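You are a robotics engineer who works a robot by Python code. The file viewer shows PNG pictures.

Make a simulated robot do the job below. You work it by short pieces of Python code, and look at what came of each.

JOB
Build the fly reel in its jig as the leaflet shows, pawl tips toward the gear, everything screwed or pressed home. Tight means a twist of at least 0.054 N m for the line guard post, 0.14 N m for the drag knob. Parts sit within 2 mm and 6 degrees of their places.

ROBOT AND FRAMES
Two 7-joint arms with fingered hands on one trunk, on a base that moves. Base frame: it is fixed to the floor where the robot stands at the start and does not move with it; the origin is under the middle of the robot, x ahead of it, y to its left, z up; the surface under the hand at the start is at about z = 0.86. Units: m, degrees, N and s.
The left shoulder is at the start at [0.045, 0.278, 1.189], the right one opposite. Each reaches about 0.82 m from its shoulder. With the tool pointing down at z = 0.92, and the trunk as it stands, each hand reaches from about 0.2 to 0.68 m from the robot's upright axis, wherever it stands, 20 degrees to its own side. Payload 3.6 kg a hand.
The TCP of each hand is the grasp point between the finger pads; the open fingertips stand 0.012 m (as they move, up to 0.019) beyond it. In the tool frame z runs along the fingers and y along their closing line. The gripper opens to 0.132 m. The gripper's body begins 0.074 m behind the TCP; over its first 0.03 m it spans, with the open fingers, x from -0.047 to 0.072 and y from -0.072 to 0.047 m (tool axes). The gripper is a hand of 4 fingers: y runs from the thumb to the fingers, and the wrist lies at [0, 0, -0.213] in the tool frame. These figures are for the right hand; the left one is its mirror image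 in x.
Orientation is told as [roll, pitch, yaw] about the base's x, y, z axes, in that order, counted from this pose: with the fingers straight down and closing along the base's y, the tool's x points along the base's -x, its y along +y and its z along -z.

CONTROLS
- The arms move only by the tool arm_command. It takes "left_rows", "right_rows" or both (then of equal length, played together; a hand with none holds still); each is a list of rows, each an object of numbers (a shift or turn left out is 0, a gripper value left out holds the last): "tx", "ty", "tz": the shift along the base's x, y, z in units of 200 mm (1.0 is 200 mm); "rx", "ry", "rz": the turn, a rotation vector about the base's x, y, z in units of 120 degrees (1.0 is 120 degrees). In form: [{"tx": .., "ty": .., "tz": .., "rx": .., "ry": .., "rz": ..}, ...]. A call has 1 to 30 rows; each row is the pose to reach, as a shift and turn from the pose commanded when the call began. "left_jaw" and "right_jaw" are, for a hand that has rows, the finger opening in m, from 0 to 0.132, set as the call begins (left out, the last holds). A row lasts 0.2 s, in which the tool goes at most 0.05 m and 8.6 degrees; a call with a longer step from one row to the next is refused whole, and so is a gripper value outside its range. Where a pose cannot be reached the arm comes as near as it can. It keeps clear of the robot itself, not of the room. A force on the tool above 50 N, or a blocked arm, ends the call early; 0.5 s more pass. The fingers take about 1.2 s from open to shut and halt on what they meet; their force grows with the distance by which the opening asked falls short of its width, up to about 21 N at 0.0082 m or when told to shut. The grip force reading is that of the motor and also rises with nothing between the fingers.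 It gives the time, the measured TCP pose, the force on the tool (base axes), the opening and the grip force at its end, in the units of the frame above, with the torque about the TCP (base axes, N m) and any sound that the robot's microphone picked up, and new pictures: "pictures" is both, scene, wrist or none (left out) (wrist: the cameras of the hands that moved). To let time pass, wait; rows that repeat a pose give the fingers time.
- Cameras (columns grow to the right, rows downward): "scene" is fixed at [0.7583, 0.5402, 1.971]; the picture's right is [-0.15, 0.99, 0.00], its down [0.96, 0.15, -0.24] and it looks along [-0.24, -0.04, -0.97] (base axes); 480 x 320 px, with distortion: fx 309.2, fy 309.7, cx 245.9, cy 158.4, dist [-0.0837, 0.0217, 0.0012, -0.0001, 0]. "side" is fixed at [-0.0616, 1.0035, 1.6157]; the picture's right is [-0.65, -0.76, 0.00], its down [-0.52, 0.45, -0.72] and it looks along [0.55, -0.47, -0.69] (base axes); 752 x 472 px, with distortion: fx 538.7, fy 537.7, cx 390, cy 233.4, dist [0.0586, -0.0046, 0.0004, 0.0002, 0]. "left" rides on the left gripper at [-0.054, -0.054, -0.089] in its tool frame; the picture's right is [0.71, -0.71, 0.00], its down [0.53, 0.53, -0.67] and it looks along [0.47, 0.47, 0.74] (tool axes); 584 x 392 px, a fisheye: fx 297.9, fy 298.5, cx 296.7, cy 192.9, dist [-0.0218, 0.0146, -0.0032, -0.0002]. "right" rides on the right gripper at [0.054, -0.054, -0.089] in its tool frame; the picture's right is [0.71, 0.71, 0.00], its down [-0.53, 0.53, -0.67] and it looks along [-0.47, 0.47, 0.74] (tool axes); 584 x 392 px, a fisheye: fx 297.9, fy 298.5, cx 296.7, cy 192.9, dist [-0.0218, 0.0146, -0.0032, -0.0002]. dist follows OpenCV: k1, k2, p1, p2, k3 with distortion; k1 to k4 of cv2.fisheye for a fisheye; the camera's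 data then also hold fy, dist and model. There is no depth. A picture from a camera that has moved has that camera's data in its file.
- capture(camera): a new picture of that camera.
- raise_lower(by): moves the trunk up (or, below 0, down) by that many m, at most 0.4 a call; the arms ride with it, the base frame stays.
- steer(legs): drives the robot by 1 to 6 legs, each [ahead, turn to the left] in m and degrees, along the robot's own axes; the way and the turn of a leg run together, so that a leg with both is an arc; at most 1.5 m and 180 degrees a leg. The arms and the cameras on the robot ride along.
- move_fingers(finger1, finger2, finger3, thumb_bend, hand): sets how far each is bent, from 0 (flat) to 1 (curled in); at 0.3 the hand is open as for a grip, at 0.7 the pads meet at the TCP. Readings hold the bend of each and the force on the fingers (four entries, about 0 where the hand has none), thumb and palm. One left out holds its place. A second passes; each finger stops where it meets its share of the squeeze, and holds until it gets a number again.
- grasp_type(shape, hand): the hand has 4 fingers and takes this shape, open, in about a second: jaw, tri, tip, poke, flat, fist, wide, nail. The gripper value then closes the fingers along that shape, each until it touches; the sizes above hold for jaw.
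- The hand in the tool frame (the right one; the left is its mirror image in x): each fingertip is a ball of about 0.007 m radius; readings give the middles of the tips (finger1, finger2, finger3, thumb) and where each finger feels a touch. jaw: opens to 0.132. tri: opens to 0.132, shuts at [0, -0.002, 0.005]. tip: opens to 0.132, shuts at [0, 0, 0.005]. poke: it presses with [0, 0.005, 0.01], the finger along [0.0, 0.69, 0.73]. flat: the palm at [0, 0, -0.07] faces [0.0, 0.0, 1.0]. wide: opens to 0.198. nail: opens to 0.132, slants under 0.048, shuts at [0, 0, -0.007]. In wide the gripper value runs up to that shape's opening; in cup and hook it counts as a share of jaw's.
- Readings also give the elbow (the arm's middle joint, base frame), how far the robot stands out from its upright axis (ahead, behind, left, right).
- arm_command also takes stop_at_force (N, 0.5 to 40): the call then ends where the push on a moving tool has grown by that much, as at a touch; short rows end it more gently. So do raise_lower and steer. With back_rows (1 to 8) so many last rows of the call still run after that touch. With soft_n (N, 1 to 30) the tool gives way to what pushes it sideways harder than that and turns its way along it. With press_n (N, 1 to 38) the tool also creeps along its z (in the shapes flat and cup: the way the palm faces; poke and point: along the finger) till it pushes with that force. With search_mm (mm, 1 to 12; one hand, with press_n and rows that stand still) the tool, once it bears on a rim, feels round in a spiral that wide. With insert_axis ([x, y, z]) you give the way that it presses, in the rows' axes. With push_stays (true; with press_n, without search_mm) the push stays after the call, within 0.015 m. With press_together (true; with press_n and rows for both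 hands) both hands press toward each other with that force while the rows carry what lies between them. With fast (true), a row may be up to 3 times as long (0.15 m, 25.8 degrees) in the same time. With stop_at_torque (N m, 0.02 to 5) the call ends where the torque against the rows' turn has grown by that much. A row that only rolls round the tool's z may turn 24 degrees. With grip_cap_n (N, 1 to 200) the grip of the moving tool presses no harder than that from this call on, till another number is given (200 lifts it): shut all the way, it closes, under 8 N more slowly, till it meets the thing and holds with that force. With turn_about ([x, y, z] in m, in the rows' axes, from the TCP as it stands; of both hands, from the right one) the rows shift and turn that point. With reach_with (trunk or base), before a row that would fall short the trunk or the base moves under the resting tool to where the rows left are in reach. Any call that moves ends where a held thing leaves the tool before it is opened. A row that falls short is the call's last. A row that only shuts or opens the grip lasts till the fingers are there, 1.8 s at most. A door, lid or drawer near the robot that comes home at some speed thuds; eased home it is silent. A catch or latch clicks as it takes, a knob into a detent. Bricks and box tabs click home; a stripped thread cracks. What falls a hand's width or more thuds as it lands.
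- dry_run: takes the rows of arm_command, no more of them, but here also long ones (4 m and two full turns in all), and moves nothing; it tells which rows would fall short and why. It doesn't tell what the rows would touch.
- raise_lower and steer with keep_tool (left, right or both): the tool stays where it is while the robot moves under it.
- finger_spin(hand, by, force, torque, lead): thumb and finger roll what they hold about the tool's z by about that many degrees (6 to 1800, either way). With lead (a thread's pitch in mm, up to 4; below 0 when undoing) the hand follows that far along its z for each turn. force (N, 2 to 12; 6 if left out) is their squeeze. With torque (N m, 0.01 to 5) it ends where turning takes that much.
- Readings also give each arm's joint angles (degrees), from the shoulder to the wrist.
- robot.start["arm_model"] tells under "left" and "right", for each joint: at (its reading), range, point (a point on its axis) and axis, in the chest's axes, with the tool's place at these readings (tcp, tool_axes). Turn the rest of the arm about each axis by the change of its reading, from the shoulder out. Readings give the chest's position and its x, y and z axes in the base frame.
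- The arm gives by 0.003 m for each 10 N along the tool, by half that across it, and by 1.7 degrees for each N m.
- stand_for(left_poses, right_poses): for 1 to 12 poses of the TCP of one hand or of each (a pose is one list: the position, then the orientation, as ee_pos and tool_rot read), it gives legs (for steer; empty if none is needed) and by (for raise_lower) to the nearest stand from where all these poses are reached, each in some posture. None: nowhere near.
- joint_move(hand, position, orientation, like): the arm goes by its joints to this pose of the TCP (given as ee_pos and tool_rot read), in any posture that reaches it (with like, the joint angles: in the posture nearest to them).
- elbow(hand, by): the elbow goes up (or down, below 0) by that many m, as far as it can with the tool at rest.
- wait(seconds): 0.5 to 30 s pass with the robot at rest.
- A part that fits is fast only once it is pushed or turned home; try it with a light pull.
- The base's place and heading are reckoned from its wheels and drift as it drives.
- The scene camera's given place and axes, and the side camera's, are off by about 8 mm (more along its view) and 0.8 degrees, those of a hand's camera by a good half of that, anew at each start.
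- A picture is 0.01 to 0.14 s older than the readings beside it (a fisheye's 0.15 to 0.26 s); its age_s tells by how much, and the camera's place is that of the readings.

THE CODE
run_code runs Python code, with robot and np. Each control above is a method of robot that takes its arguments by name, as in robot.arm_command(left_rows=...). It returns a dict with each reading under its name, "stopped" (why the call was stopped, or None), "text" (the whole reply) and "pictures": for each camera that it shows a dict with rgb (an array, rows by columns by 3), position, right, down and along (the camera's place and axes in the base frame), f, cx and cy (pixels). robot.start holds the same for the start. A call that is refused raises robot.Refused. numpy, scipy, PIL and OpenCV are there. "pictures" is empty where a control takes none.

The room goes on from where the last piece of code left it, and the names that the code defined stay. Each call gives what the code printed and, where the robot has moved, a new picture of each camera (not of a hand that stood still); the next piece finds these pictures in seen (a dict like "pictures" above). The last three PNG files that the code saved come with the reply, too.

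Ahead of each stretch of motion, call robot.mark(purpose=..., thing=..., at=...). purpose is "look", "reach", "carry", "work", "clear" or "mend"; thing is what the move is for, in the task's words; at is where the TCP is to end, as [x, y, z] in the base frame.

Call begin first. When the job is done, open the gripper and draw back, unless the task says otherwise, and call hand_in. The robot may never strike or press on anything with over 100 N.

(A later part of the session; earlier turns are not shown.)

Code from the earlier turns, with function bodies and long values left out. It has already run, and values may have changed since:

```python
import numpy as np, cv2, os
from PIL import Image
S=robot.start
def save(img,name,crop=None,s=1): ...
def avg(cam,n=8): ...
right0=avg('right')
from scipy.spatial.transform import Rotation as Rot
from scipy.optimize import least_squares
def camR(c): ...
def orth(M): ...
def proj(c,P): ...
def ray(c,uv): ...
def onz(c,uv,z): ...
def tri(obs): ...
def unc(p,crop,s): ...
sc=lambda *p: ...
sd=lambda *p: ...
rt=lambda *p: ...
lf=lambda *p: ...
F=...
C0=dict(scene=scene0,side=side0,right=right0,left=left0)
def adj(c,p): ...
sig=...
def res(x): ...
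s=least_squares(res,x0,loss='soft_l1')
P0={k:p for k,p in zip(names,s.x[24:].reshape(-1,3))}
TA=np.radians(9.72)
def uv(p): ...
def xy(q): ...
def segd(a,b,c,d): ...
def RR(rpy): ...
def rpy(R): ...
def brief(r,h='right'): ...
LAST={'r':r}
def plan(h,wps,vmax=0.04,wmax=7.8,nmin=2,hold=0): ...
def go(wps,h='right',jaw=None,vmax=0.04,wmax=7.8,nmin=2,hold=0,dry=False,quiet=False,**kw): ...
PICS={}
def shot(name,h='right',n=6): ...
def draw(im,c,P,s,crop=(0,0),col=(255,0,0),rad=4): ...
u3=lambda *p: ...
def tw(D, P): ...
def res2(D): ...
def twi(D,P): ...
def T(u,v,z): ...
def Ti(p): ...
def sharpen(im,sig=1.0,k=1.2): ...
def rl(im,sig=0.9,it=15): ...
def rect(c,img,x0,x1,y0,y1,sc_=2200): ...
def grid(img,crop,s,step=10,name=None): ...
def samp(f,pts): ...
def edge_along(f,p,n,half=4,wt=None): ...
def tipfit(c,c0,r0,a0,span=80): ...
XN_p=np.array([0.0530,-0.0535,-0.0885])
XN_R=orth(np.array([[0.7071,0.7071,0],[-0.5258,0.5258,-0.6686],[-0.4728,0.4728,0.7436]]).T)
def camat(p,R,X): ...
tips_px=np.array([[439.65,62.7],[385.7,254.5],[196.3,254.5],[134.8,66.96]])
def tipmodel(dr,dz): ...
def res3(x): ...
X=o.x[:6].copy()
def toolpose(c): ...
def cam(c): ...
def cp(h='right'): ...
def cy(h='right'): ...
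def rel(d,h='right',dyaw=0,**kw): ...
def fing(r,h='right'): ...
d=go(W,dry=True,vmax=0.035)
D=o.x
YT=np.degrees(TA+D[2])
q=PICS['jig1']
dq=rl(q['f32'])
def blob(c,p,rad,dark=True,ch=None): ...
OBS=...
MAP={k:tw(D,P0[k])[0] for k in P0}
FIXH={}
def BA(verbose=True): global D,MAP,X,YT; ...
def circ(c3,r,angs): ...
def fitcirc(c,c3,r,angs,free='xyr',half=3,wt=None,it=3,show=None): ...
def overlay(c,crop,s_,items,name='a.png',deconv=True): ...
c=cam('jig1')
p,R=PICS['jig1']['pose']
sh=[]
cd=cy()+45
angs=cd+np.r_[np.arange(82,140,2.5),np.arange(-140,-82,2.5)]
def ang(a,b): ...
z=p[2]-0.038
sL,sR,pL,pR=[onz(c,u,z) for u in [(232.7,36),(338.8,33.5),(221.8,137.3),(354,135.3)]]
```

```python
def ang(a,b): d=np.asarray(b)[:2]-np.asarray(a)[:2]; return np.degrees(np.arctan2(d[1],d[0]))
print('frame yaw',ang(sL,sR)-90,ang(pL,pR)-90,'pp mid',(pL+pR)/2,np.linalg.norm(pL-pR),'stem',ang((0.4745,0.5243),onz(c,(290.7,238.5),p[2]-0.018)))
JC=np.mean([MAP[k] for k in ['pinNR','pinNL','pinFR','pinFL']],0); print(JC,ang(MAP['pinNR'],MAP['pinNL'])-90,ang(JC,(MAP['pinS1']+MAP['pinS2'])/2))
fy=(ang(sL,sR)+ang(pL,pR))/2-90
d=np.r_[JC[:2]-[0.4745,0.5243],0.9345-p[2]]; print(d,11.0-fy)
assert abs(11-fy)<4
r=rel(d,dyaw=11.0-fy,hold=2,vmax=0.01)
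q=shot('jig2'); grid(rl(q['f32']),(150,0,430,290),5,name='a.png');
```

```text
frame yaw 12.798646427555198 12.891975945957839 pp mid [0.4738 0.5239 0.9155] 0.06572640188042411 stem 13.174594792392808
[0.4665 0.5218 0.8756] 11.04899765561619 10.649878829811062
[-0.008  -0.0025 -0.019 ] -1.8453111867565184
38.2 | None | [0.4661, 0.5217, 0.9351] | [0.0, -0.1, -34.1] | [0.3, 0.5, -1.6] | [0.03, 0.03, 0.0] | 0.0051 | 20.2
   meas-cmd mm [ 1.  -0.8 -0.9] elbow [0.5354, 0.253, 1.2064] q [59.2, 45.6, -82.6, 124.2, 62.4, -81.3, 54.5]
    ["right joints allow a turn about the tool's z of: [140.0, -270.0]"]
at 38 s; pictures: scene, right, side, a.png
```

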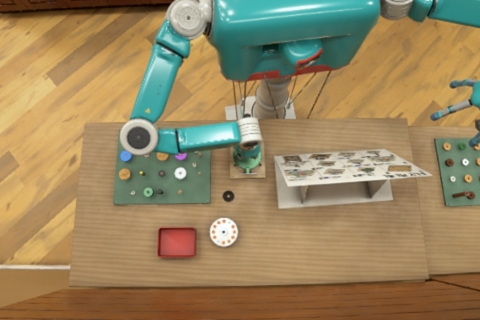

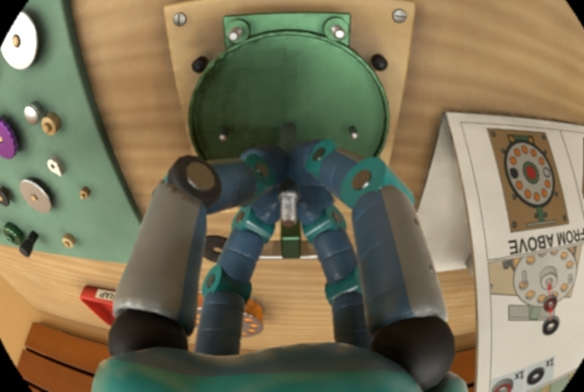

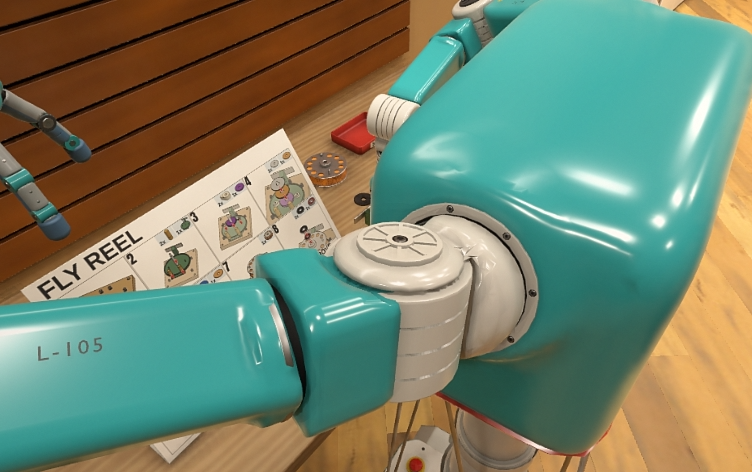

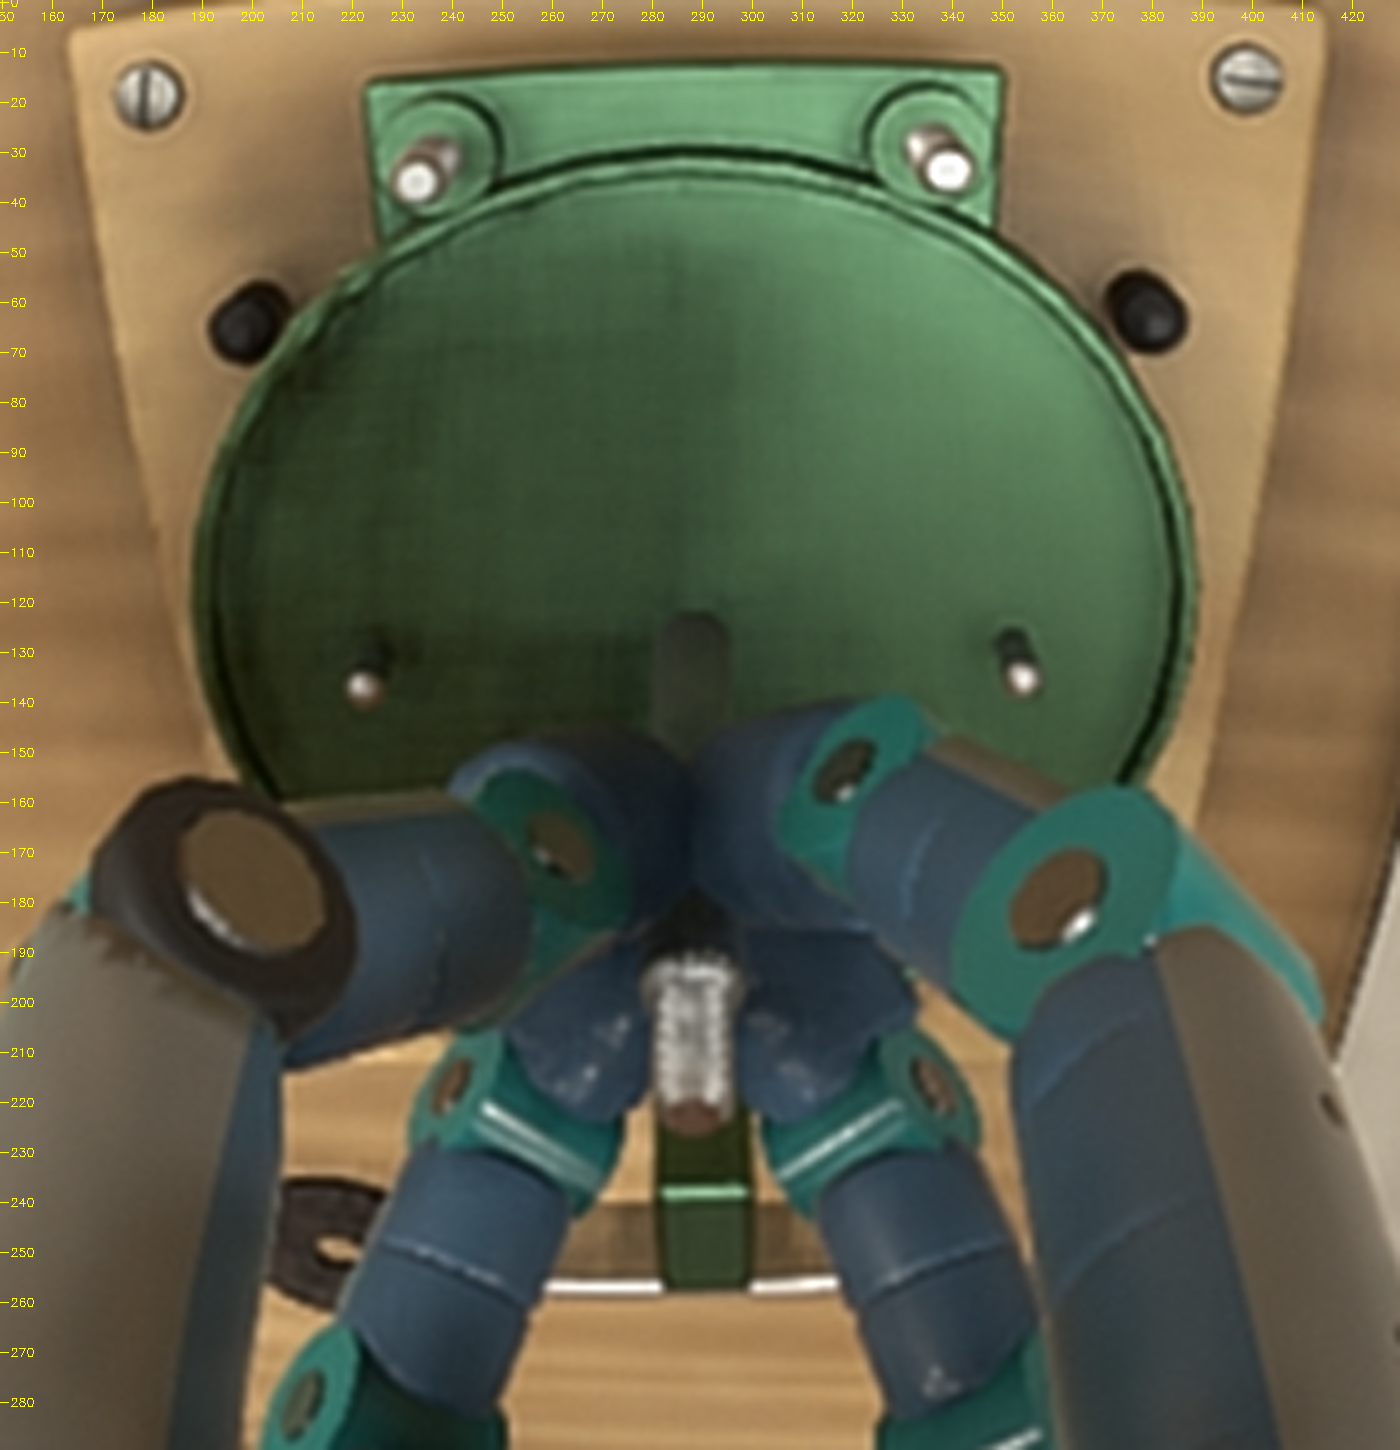

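```python
def ortho(c,P,half,res_=0.0003):
    g=np.arange(-half,half+1e-9,res_); Xg,Yg=np.meshgrid(g,g)
    W=np.c_[P[0]+Xg.ravel(),P[1]+Yg.ravel(),np.full(Xg.size,P[2])]; m=proj(c,W).reshape(*Xg.shape,2).astype(np.float32)
    return cv2.remap(c['f32'],m[...,0],m[...,1],cv2.INTER_CUBIC,borderMode=cv2.BORDER_CONSTANT)
def track(new,k,half=0.007,srch=0.004,ref=None):
    cn=cam(new); P=MAP[k]; u=proj(cn,P)[0]
    if not(6<u[0]<578 and 4<u[1]<340): return None
    cands=[p for p in OBS if k in OBS[p] and p!=new and 8<OBS[p][k][1]] if ref is None else [ref]
    if not cands: return None
    def dirn(p): v=P-cam(p)['position']; return v/np.linalg.norm(v)
    p=max(cands,key=lambda p:dirn(p)@dirn(new)); cr=cam(p); Pr=onz(cr,OBS[p][k],P[2])
    t=ortho(cr,Pr,half); im=ortho(cn,P,half+srch)
    m=cv2.matchTemplate(im,t,cv2.TM_CCOEFF_NORMED); _,mx,_,(i,j)=cv2.minMaxLoc(m)
    if not(0<i<m.shape[1]-1 and 0<j<m.shape[0]-1): return None
    di=(m[j,i-1]-m[j,i+1])/(2*(m[j,i-1]-2*m[j,i]+m[j,i+1])); dj=(m[j-1,i]-m[j+1,i])/(2*(m[j-1,i]-2*m[j,i]+m[j+1,i]))
    off=np.array([i+di,j+dj])*0.0003-srch
    return proj(cn,P+np.r_[off,0])[0],mx
def addobs(new,keys=None,thr=0.85,manual={}):
    o={}
    for k in (keys or [k for k in MAP if k not in GONE]):
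        t=track(new,k)
        if t is not None and t[1]>thr: o[k]=tuple(np.round(t[0],2))
    o.update(manual); OBS[new]=o; return o
GONE={'spool','handle','weight','knob'}
print(addobs('jig2',['steelA','gear','pawlA','steelB','blackw'],manual={'pinNR':(200.0,64.2),'pinNL':(378.7,62.0),'jscrNR':(179.3,18.4),'jscrNL':(398.8,15.3)}))
BA()
c=cam('jig2'); p,R=PICS['jig2']['pose']; sh=[]
angs=cy()+45+np.r_[np.arange(82,118,2.5),np.arange(132,142,2.5),np.arange(-142,-132,2.5),np.arange(-118,-82,2.5)]
x,e=fitcirc(c,p-[0,0,0.042],0.0517,angs,'xyr',half=3,wt=np.array([1,0,0.]),show=sh)
JC=np.mean([MAP[k] for k in ['pinNR','pinNL','pinFR','pinFL']],0); print('frame',x,'jig',JC,p,[np.linalg.norm((MAP[k]-x[:3])[:2]) for k in ['pinNR','pinNL','pinFR','pinFL']])
z=p[2]-0.038
sL,sR,pL,pR=[onz(c,u,z) for u in [(232.7,36),(338.8,33.5),(222,137),(354,135.2)]]
print('frame yaw',ang(sL,sR)-90,ang(pL,pR)-90,'jig',ang(MAP['pinNR'],MAP['pinNL'])-90,ang(MAP['jscrNR'],MAP['jscrNL'])-90,ang(JC,(MAP['pinS1']+MAP['pinS2'])/2),MAP['jscrNR'],MAP['jscrNL'])
```

```text
{'steelA': (np.float64(15.66), np.float64(40.53)), 'pawlA': (np.float64(52.34), np.float64(165.73)), 'steelB': (np.float64(33.45), np.float64(197.39)), 'pinNR': (200.0, 64.2), 'pinNL': (378.7, 62.0), 'jscrNR': (179.3, 18.4), 'jscrNL': (398.8, 15.3)}
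cost 19.9 X [ 0.004  -0.001   0.0007 -0.0022 -0.0003  0.0036] tm [ 0.0002 -0.0012] D [-0.021   0.0009  0.0216]
jig1 dp [-0.09  0.    0.03] [-0.02 -0.03 -0.01] rms 0.18 {}
jig2 dp [ 0.09 -0.    0.09] [0.01 0.01 0.01] rms 0.15 {}
frame [0.4651 0.5212 0.8933 0.0515] jig [0.4664 0.522  0.8755] [0.4658 0.5221 0.9353] [np.float64(0.05552912223700307), np.float64(0.056445916403585455), np.float64(0.057185311299763744), np.float64(0.0581496776640308)]
frame yaw 11.29788519826279 11.270381389609526 jig 10.98708419979458 10.817775872862029 10.661245271288266 [0.4187 0.4568 0.8727] [0.3981 0.5647 0.8727]
at 38 s; pictures: none, as the robot has not moved
```

```python
p0=cp()
r=go([(p0+[0.001,0.0007,-0.002],cy()-0.4),(p0+[0.001,0.0007,-0.016],cy()-0.4)],vmax=0.002,stop_at_force=5); fing(r)
q=shot('jig3'); grid(rl(q['f32']),(150,0,430,290),5,name='a.png');
```

```text
40.8 | stopped in row 10 (right hand): the force on the tool changed by as much as was asked; the commanded pose now lies on the row's line, as far along as the tool got | [0.4658, 0.5235, 0.9217] | [-0.1, -0.1, -34.7] | [0.1, 0.0, 0.6] | [0.04, 0.01, -0.05] | 0.0052 | 21.2
   meas-cmd mm [-0.3  0.3  1.7] elbow [0.537, 0.2506, 1.2008] q [57.9, 44.8, -83.4, 122.7, 60.6, -80.4, 54.6]
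    ["right joints allow a turn about the tool's z of: [140.0, -270.0]", "stopped in row 10 (right hand): the force on the tool changed by as much as was asked; the commanded pose now lies on the row's line, as far along as the tool got"]
   tips [[8.4, 0.1, 4.7], [0.3, 7.0, 3.5], [-6.4, 0.1, 4.6], [0.5, -8.7, 4.3]] F [19.5, 19.7, 19.9, 0.0, 20.2, 0.1] bend [0.7, 0.7, 0.7, 0.68]
at 41 s; pictures: scene, right, side, a.png
```

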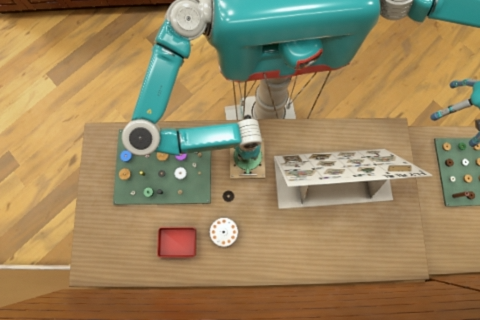

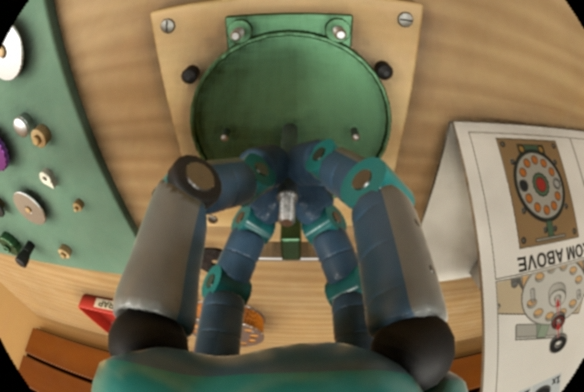

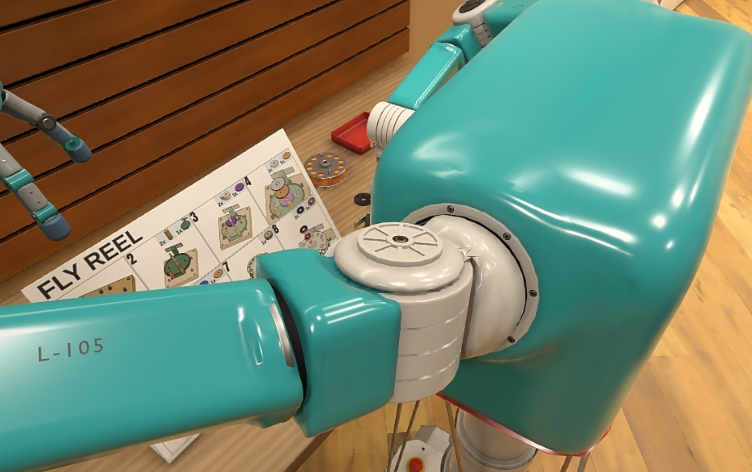

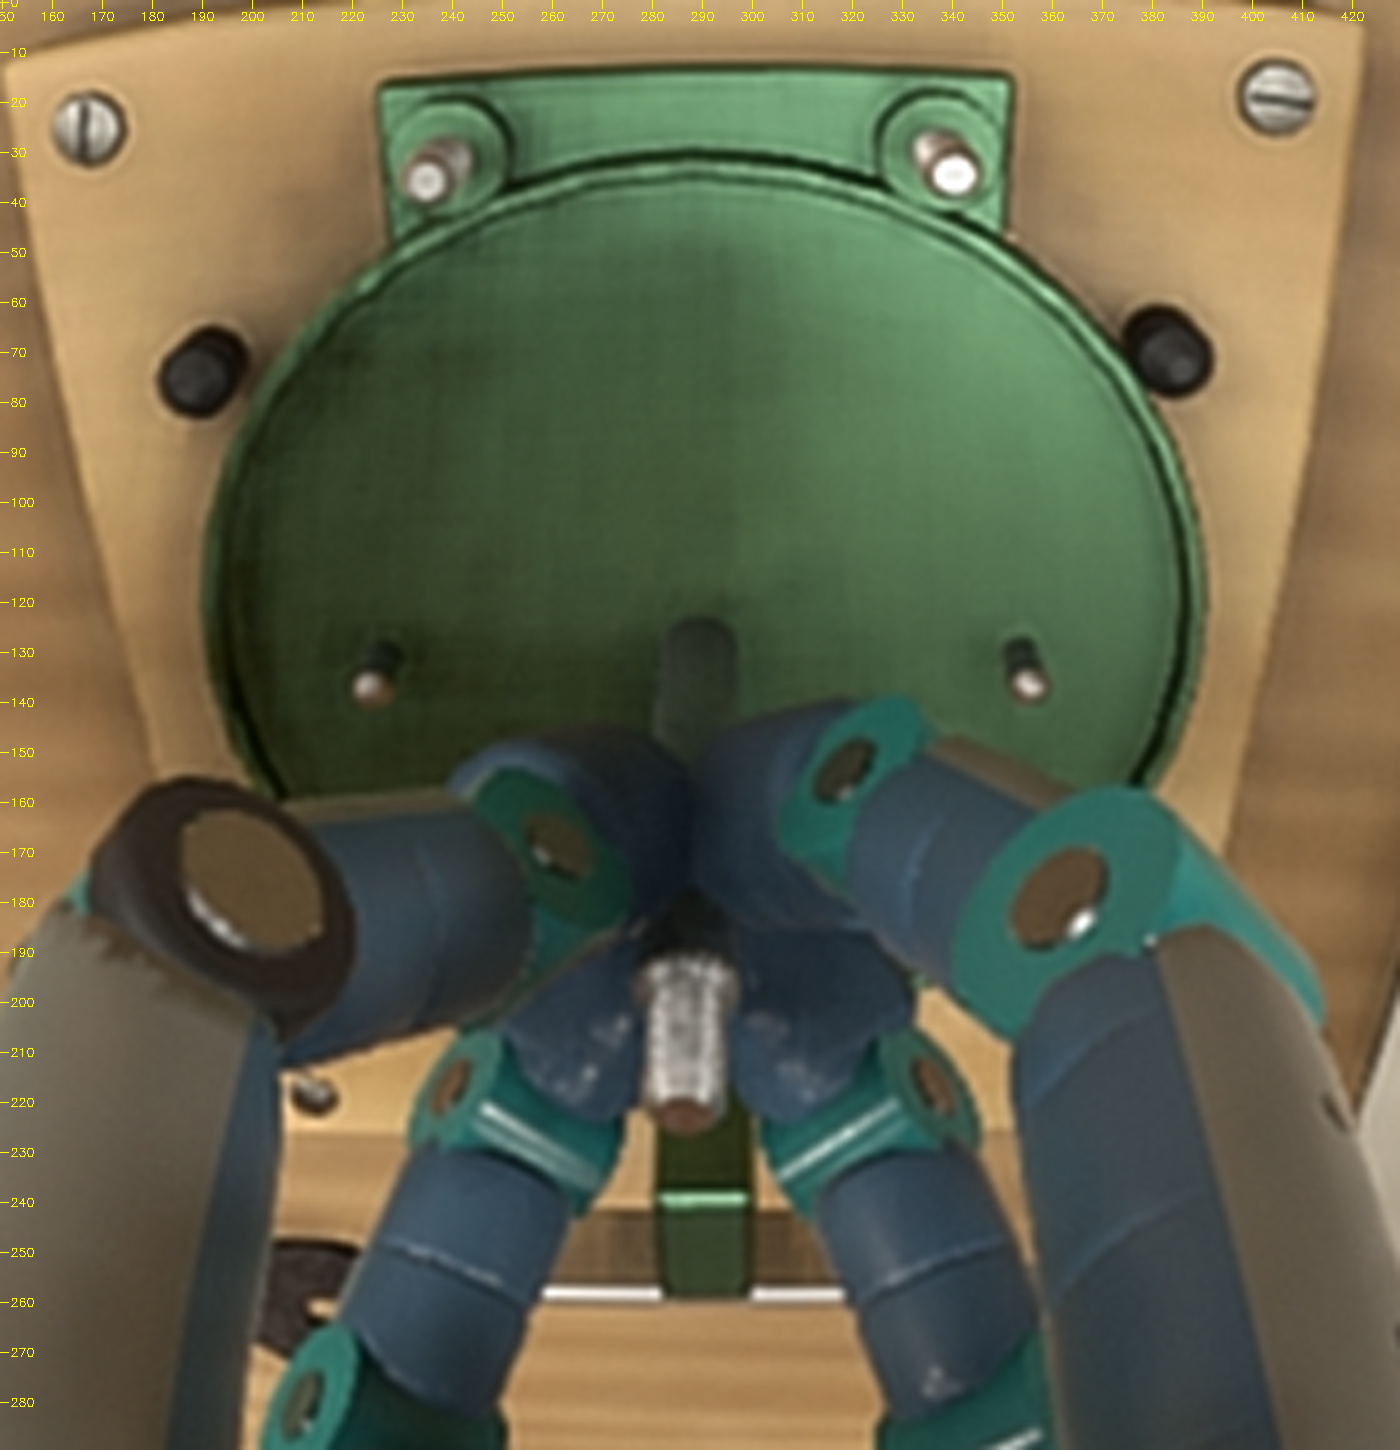

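```python
robot.mark(purpose='clear',thing='reel frame',at=cp().tolist())
r=robot.grasp_type(shape='tip',hand='right'); LAST['r']=r; brief(r); fing(r)
q=shot('jig4'); grid(rl(q['f32']),(140,0,440,290),5,name='a.png');
```

```text
41.7 | None | [0.4657, 0.5216, 0.9209] | [-0.2, -0.1, -34.7] | [0.4, 0.0, -0.3] | [-0.02, 0.01, -0.02] | 0.1266 | 0.1
   tips [[88.4, -0.3, -1.6], [-0.4, 65.9, 8.6], [-91.3, 0.4, -5.7], [-0.2, -69.6, 7.3]] F [0.0, 0.0, 0.1, 0.0, 0.0, 0.1] bend [0.14, 0.33, 0.11, 0.32]
at 42 s; pictures: scene, right, side, a.png
```

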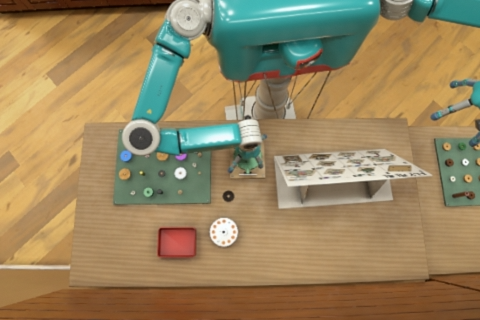

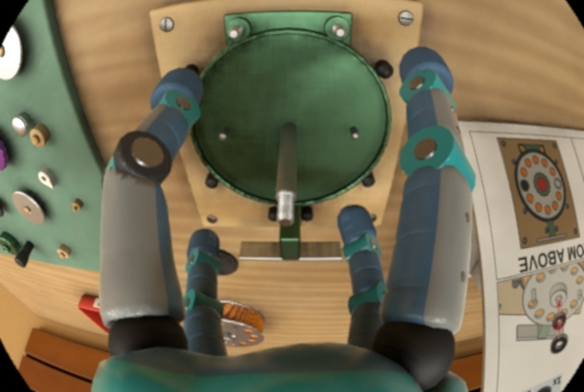

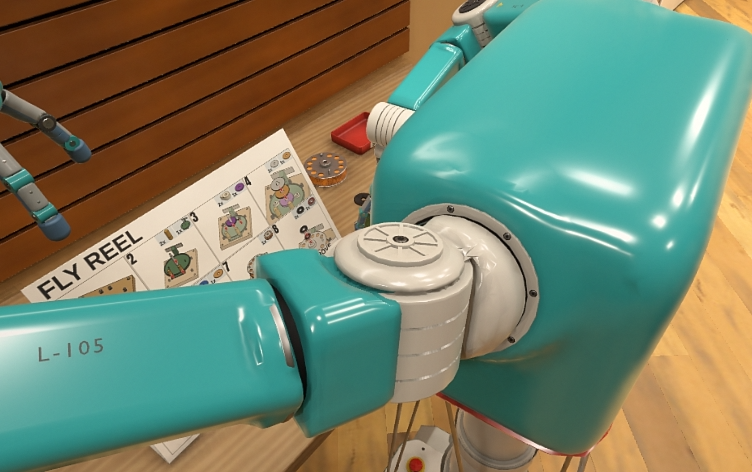

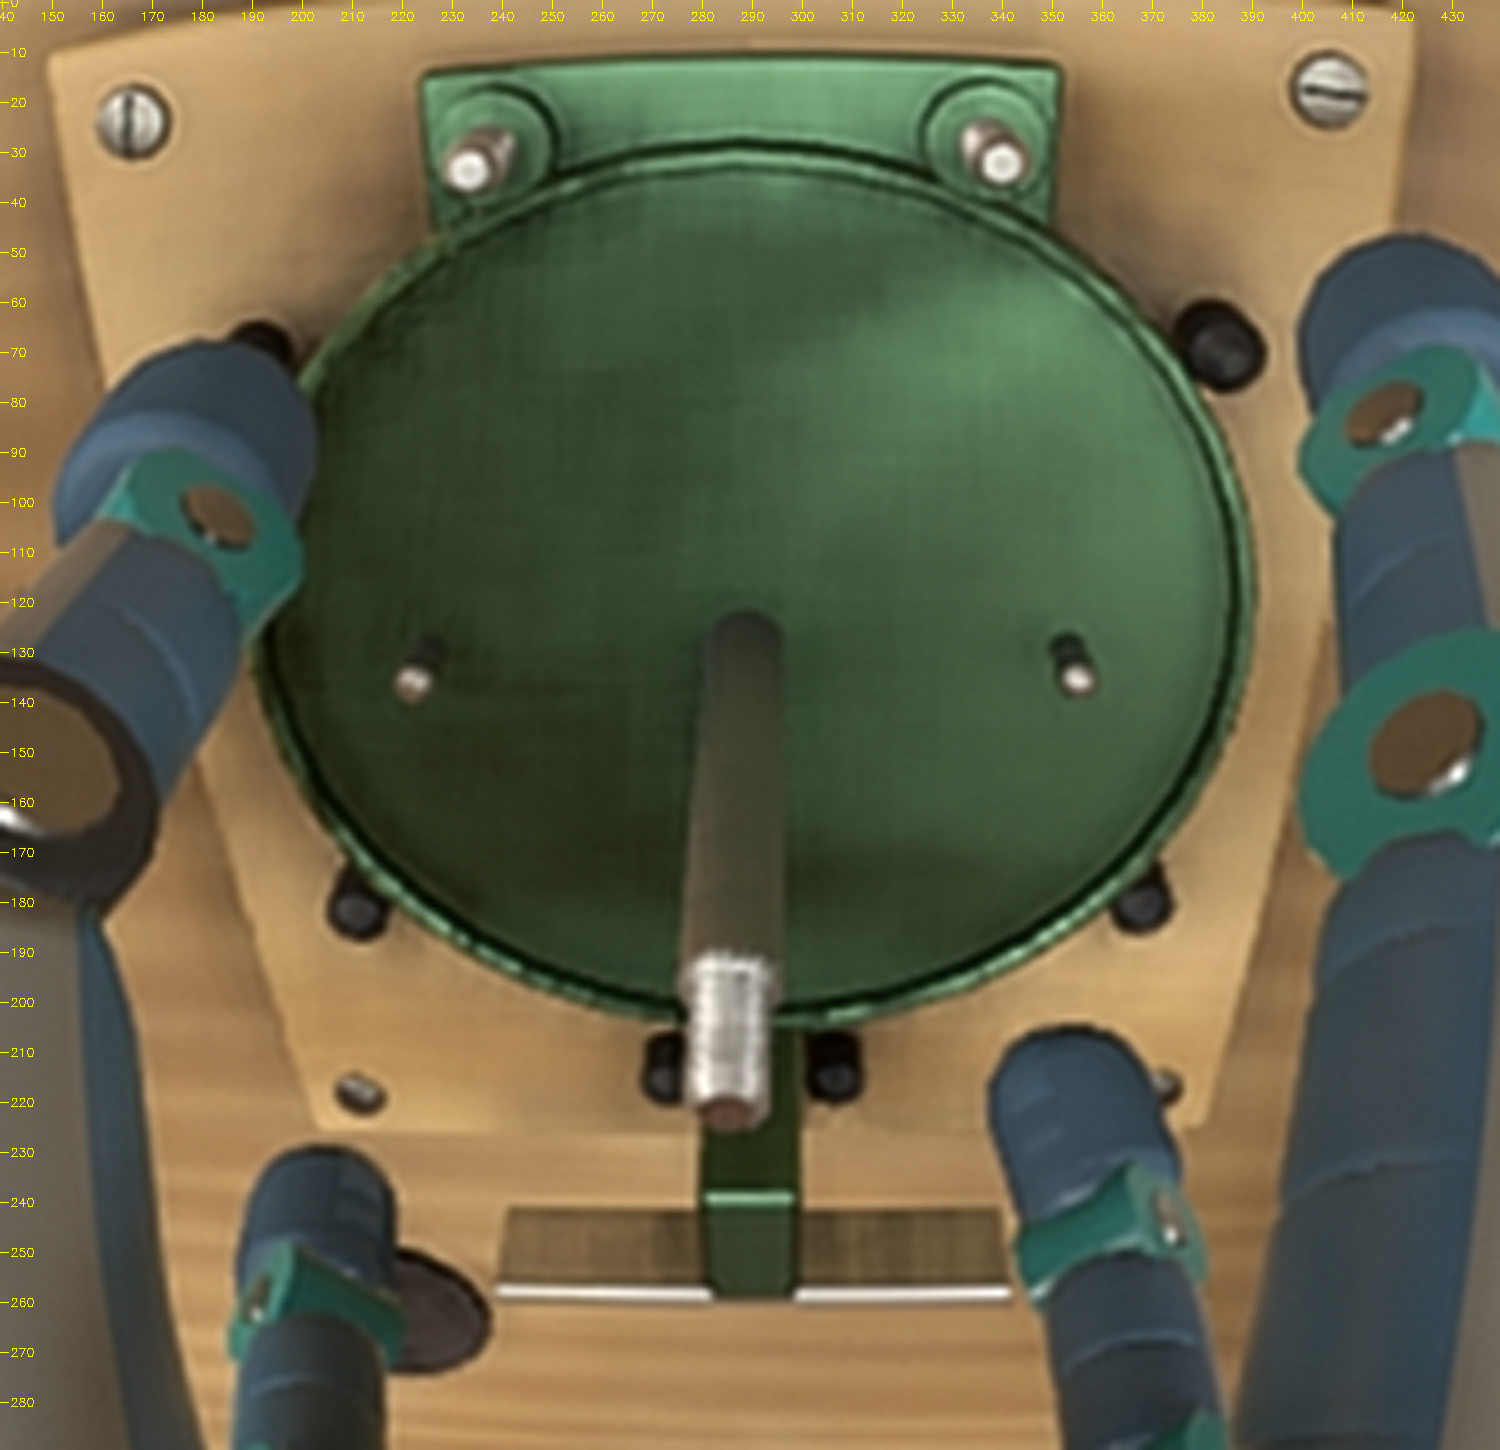

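```python
print(addobs('jig4',['steelA','gear','pawlA','steelB'],manual={'pinNL':(383.6,68.8),'jscrNR':(166.3,23.9),'jscrNL':(405.4,17.4),'studR':(233.3,33.6),'studL':(339.8,32.0),'ppR':(222.2,136.3),'ppL':(355,135.6),'spin':(285,222),'jscrFR':(211.5,218.3)}))
for k,z in [('studR',0.8855),('studL',0.8855),('ppR',0.883),('ppL',0.883),('spin',0.937),('jscrFR',0.8727)]:
    MAP[k]=onz(cam('jig4'),OBS['jig4'][k],z); FIXH[k]=(z,0.003)
BA()
for k in ['studR','studL','ppR','ppL','spin','postA','postB']: print(k,MAP[k])
pa=MAP['postA']; YP=-10+YT
robot.mark(purpose='reach',thing='line guard post',at=[pa[0],pa[1],0.895])
p0=cp()
W=[(p0+[0,0,0.04],cy()),([0.463,0.42,0.975],-25),([pa[0]+0.003,pa[1]+0.04,0.965],YP-2),([pa[0],pa[1],0.935],YP)]
go(W,dry=True)
r=go(W,jaw=0.04,hold=2); fing(r)
q=shot('postA1'); c=cam(q)
a=cv2.resize(rl(q['f32']),None,fx=3,fy=3,interpolation=cv2.INTER_CUBIC)
draw(a,c,[MAP[k] for k in MAP],3); Image.fromarray(a[:1000]).save('a.png')
```

```text
{'pawlA': (np.float64(43.37), np.float64(177.98)), 'steelB': (np.float64(26.47), np.float64(209.08)), 'pinNL': (383.6, 68.8), 'jscrNR': (166.3, 23.9), 'jscrNL': (405.4, 17.4), 'studR': (233.3, 33.6), 'studL': (339.8, 32.0), 'ppR': (222.2, 136.3), 'ppL': (355, 135.6), 'spin': (285, 222), 'jscrFR': (211.5, 218.3)}
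cost 21.3 X [ 0.004  -0.001   0.0007 -0.0019 -0.0003  0.0036] tm [ 0.0002 -0.0012] D [-0.0212  0.0008  0.0217]
jig1 dp [-0.25 -0.23  0.06] [-0.04 -0.03 -0.01] rms 0.21 {}
jig2 dp [-0.07 -0.24  0.12] [-0.02  0.    0.  ] rms 0.07 {}
jig4 dp [ 0.35  0.65 -0.07] [0.04 0.01 0.01] rms 0.09 {}
studR [0.4187 0.4918 0.8855]
studL [0.411  0.5344 0.8855]
ppR [0.4716 0.4897 0.883 ]
ppL [0.4598 0.5548 0.883 ]
spin [0.469  0.5229 0.937 ]
postA [0.4628 0.1366 0.8975]
postB [0.5957 0.1612 0.8968]
13 every row is in reach
right fingertips at the last pose, as now bent (base frame): [[0.376, 0.134, 0.936], [0.462, 0.202, 0.926], [0.555, 0.137, 0.94], [0.465, 0.066, 0.928]]
45.1 | None | [0.4636, 0.1357, 0.9359] | [0.0, -0.1, 1.2] | [0.0, 0.7, -0.7] | [-0.02, -0.02, -0.01] | 0.0407 | 0.0
   meas-cmd mm [ 0.8 -0.9  0.9] elbow [0.3427, 0.035, 1.3943] q [36.7, 112.1, -92.7, 126.9, 72.0, -33.9, -40.4]
    ["right joints allow a turn about the tool's z of: [210.0, -130.0]"]
   tips [[95.8, 0.0, -9.4], [0.6, 25.6, 4.8], [-93.0, 0.0, -6.2], [-0.2, -27.2, 5.2]] F [0.0, 0.1, 0.0, 0.1, 0.0, 0.1] bend [0.06, 0.58, 0.08, 0.58]
at 45 s; pictures: scene, right, side, a.png
```

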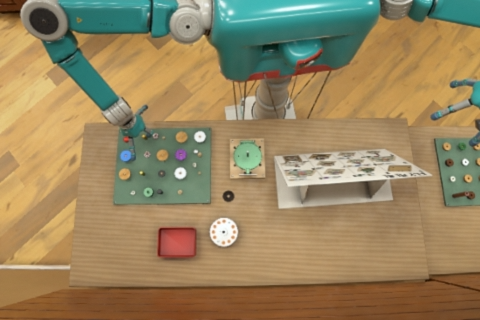

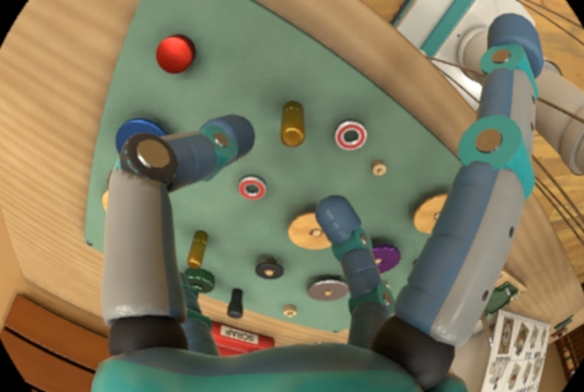

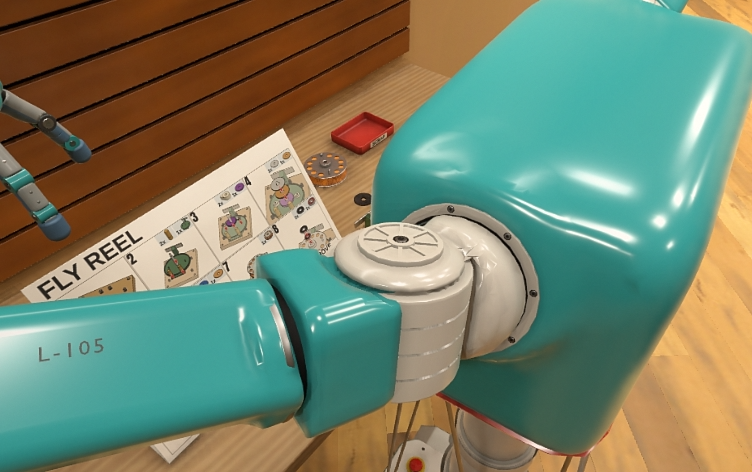

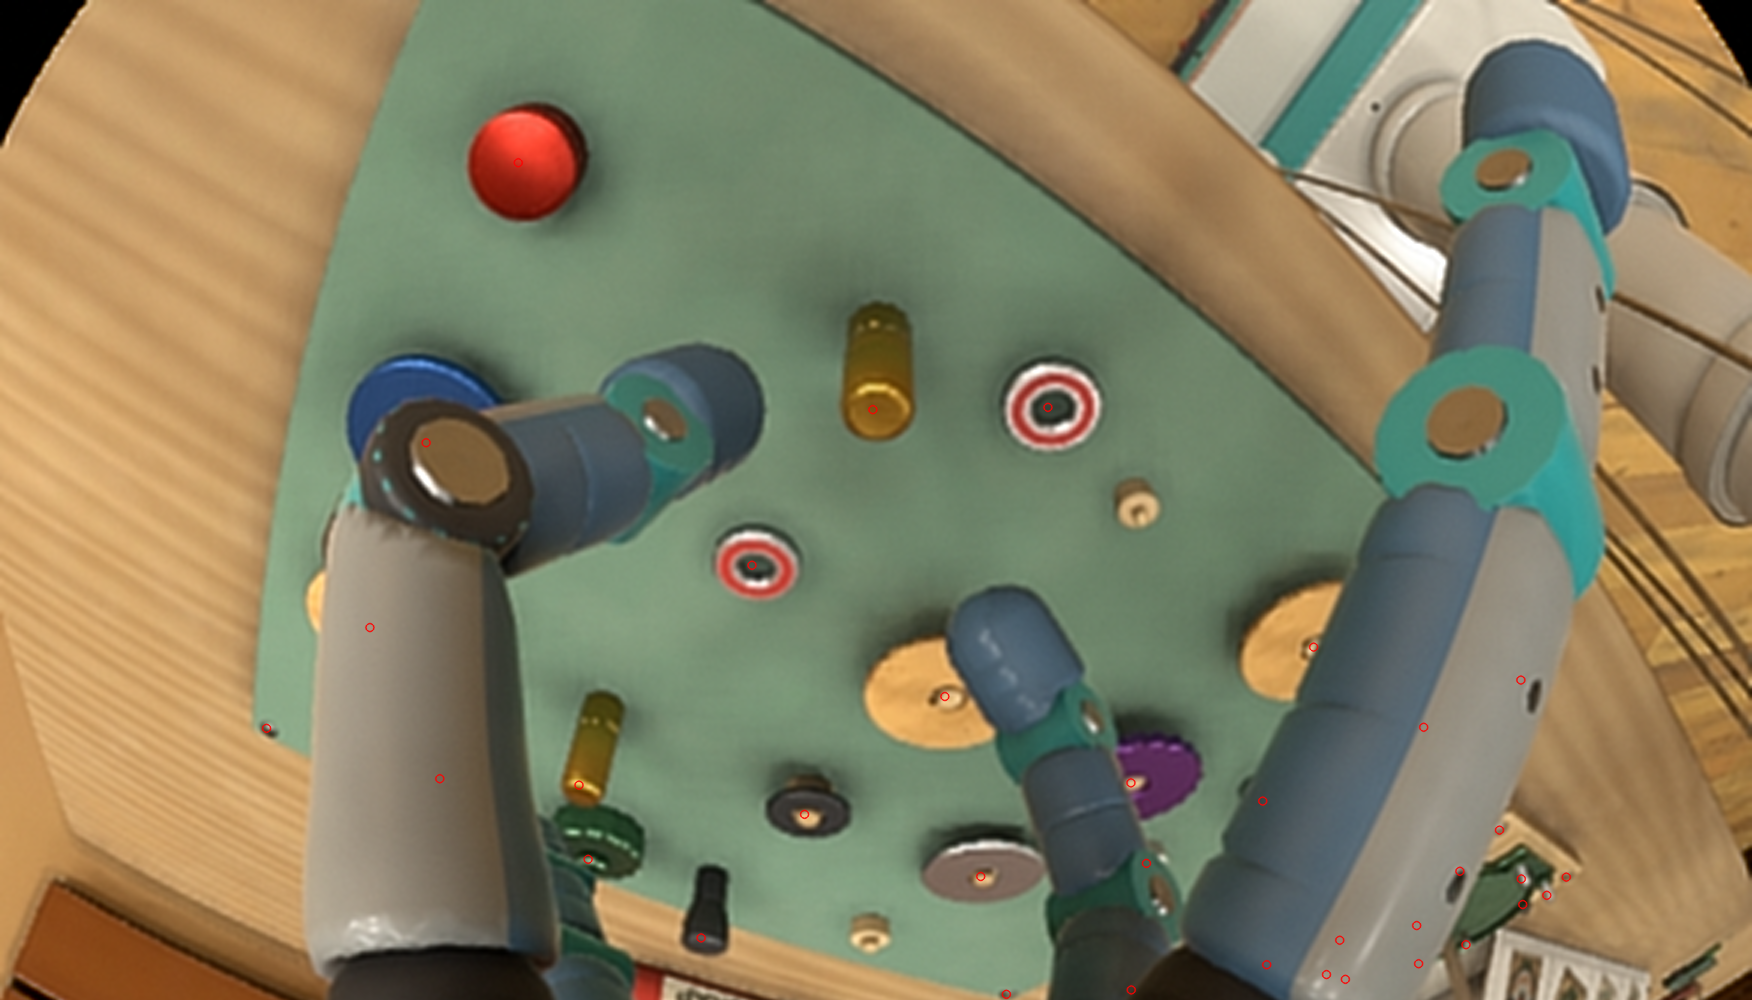

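```python
OBS['postA1']={k:tuple(u3(*v)) for k,v in {'bearA':(1052,408),'bearB':(757,567),'cap':(523,165),'postA':(878,412),'corkB':(949,699),'spring':(808,818),'steelB':(985,879),'gear':(1134,785),'matscrew_FR':(268,731),'handle':(704,943)}.items()}
BA()
c=cam('postA1'); sh=[]
for k,r_ in [('bearA',0.009),('bearB',0.009),('cap',0.009),('postA',0.006)]:
    cdir=ang(c['position'],MAP[k]); x,e=fitcirc(c,MAP[k],r_,cdir+np.arange(-100,101,8),'xyr',half=3,show=sh); print(k,MAP[k],x,e)
overlay(c,(140,20,400,220),6,sh);
print(PICS['postA1']['pose'][0],cp())
```

```text
cost 23.4 X [ 0.0041 -0.0009  0.0006 -0.0008 -0.0015  0.0035] tm [ 0.0003 -0.0012] D [-0.0218  0.0016  0.0218]
jig1 dp [-0.33 -0.19  0.1 ] [-0.05 -0.06 -0.01] rms 0.25 {}
jig2 dp [-0.11 -0.23  0.19] [-0.02  0.   -0.  ] rms 0.08 {}
jig4 dp [0.3  0.64 0.02] [0.03 0.01 0.01] rms 0.09 {}
postA1 dp [ 0.14 -0.04 -0.21] [-0.03  0.07 -0.04] rms 0.14 {}
bearA [0.4474 0.1701 0.8741] [0.4475 0.1705 0.8741 0.008 ] 0.05823060997414234
bearB [0.5211 0.1575 0.8728] [0.5217 0.1577 0.8728 0.0088] 0.1308737681815983
cap [0.4788 0.0656 0.8757] [0.4793 0.0654 0.8757 0.0103] 0.048127112828060654
postA [0.4623 0.1372 0.898 ] [0.4622 0.1369 0.898  0.0059] 0.09947074230689651
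[0.4631 0.1359 0.9356] [0.4628 0.1366 0.935 ]
at 45 s; pictures: a.png
```

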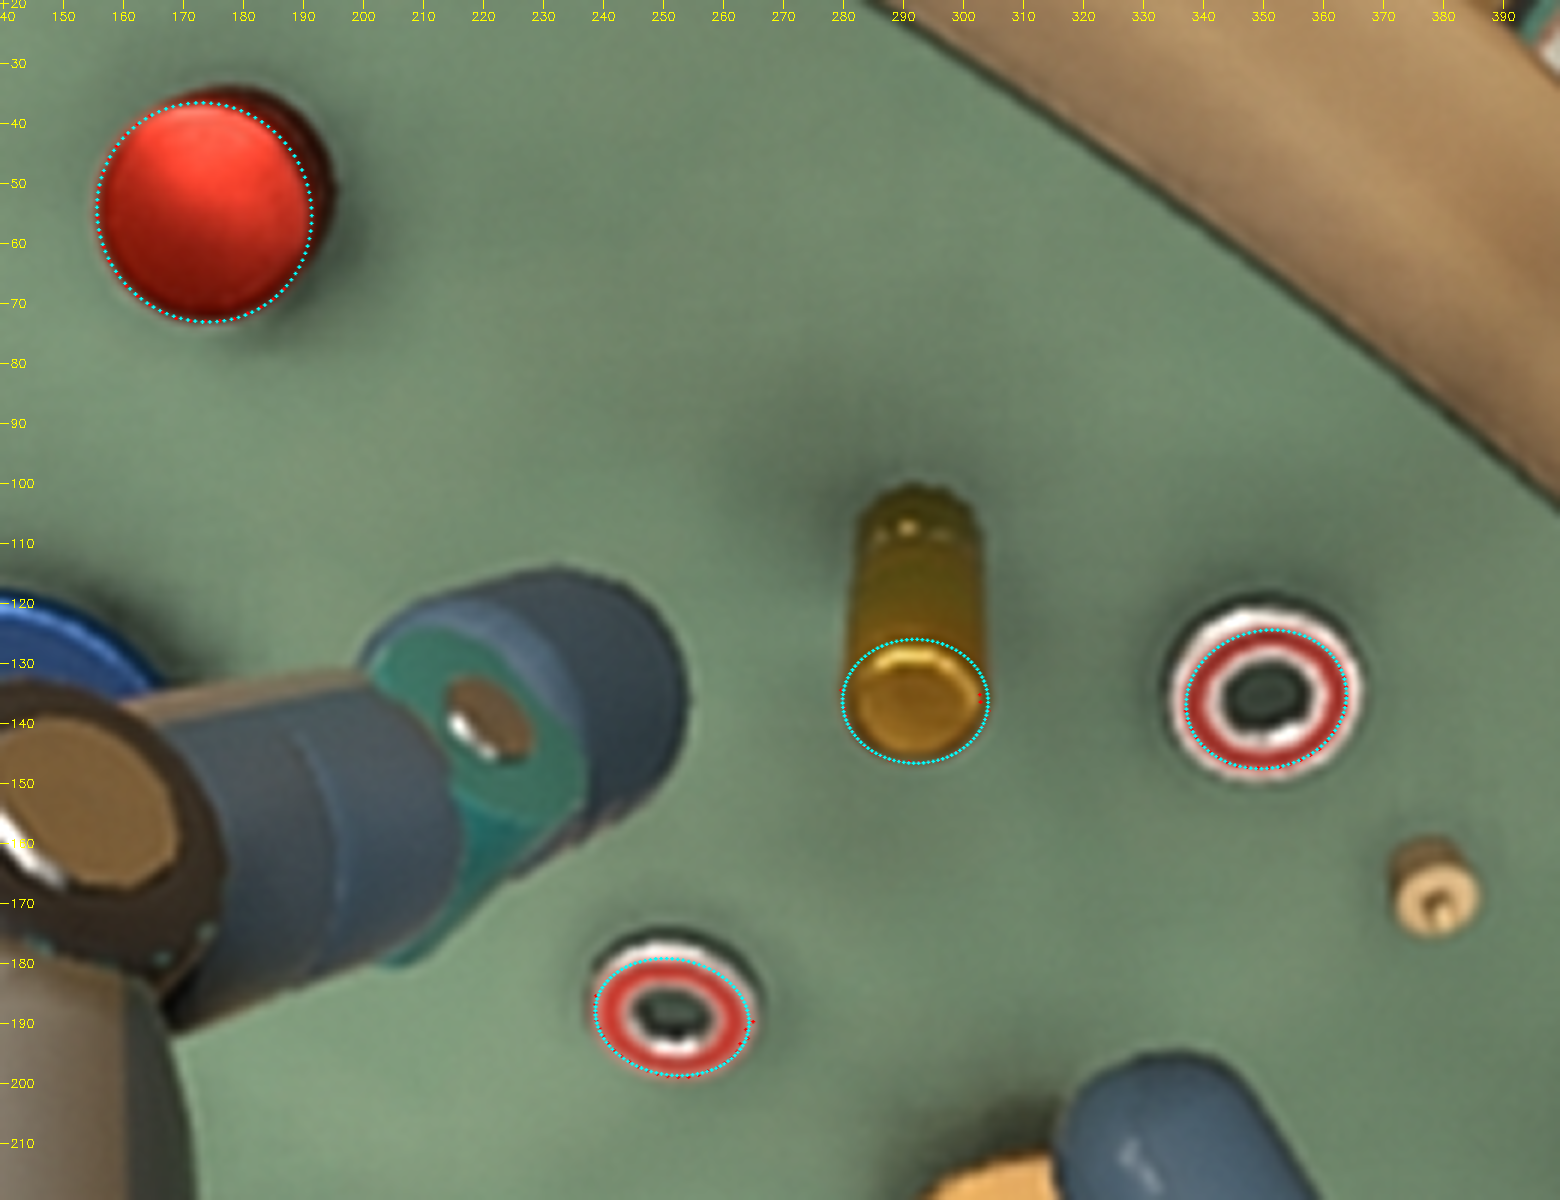

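```python
def actual(nm): return PICS[nm].get('pose',toolpose(PICS[nm]))[0]
def goto(P,nm,yaw=None,**kw):
    "move so that the true TCP (as fitted in picture nm) gets to P"
    off=PICS[nm]['cmd'][0]-actual(nm)
    return go([(np.array(P,float)+off,cy() if yaw is None else yaw)],**kw)
r=goto([0.4622,0.137,0.896],'postA1',jaw=0.024,vmax=0.015,hold=2); fing(r)
q=shot('postA2'); print(addobs('postA2',['bearA','bearB','cap','corkB','spring','steelB','postA'])); BA()
c=cam('postA2'); sh=[]
x,e=fitcirc(c,MAP['postA'],0.006,cy()+45+np.arange(-100,101,8),'xyr',half=3,show=sh); print(MAP['postA'],x,e,actual('postA2'))
p,R=PICS['postA2']['pose']
overlay(c,(190,90,390,250),7,[(sh[0][0],sh[0][1],proj(c,[p+R@[0,0,z] for z in np.arange(-0.002,0.03,0.004)]))]);
```

```text
46.8 | None | [0.4614, 0.1371, 0.8955] | [0.0, -0.1, 1.1] | [-0.8, 0.3, 0.2] | [0.01, 0.0, -0.03] | 0.0236 | 0.1
   meas-cmd mm [-0.5 -0.6  0.1] elbow [0.3649, 0.0347, 1.3644] q [33.5, 105.2, -94.0, 122.3, 64.3, -31.1, -33.7]
    ["right joints allow a turn about the tool's z of: [200.0, -140.0]"]
   tips [[92.2, -0.2, -5.9], [-0.9, 19.4, 6.4], [-95.9, 0.2, -9.4], [0.0, -19.0, 4.9]] F [0.1, 0.0, 0.1, 0.1, 0.0, 0.1] bend [0.09, 0.63, 0.06, 0.63]
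{'bearA': (np.float64(359.06), np.float64(181.04)), 'bearB': (np.float64(242.5), np.float64(236.11)), 'cap': (np.float64(137.75), np.float64(85.44)), 'spring': (np.float64(264.96), np.float64(313.79)), 'steelB': (np.float64(329.15), np.float64(330.26))}
cost 24.4 X [ 0.0041 -0.0009  0.0006 -0.0005 -0.0017  0.0038] tm [ 0.0003 -0.0012] D [-0.0219  0.0019  0.0219]
jig1 dp [-0.37 -0.19  0.1 ] [-0.05 -0.06 -0.01] rms 0.25 {}
jig2 dp [-0.14 -0.23  0.21] [-0.03  0.   -0.  ] rms 0.08 {}
jig4 dp [0.26 0.64 0.04] [0.03 0.01 0.01] rms 0.09 {}
postA1 dp [-0.1   0.22 -0.15] [ 0.    0.05 -0.02] rms 0.14 {}
postA2 dp [ 0.37 -0.27 -0.1 ] [-0.03  0.02 -0.04] rms 0.1 {}
[0.462  0.1374 0.8981] [0.4625 0.1378 0.8981 0.0055] 0.07987317182602913 [0.4612 0.1366 0.8951]
at 47 s; pictures: scene, right, side, a.png
```

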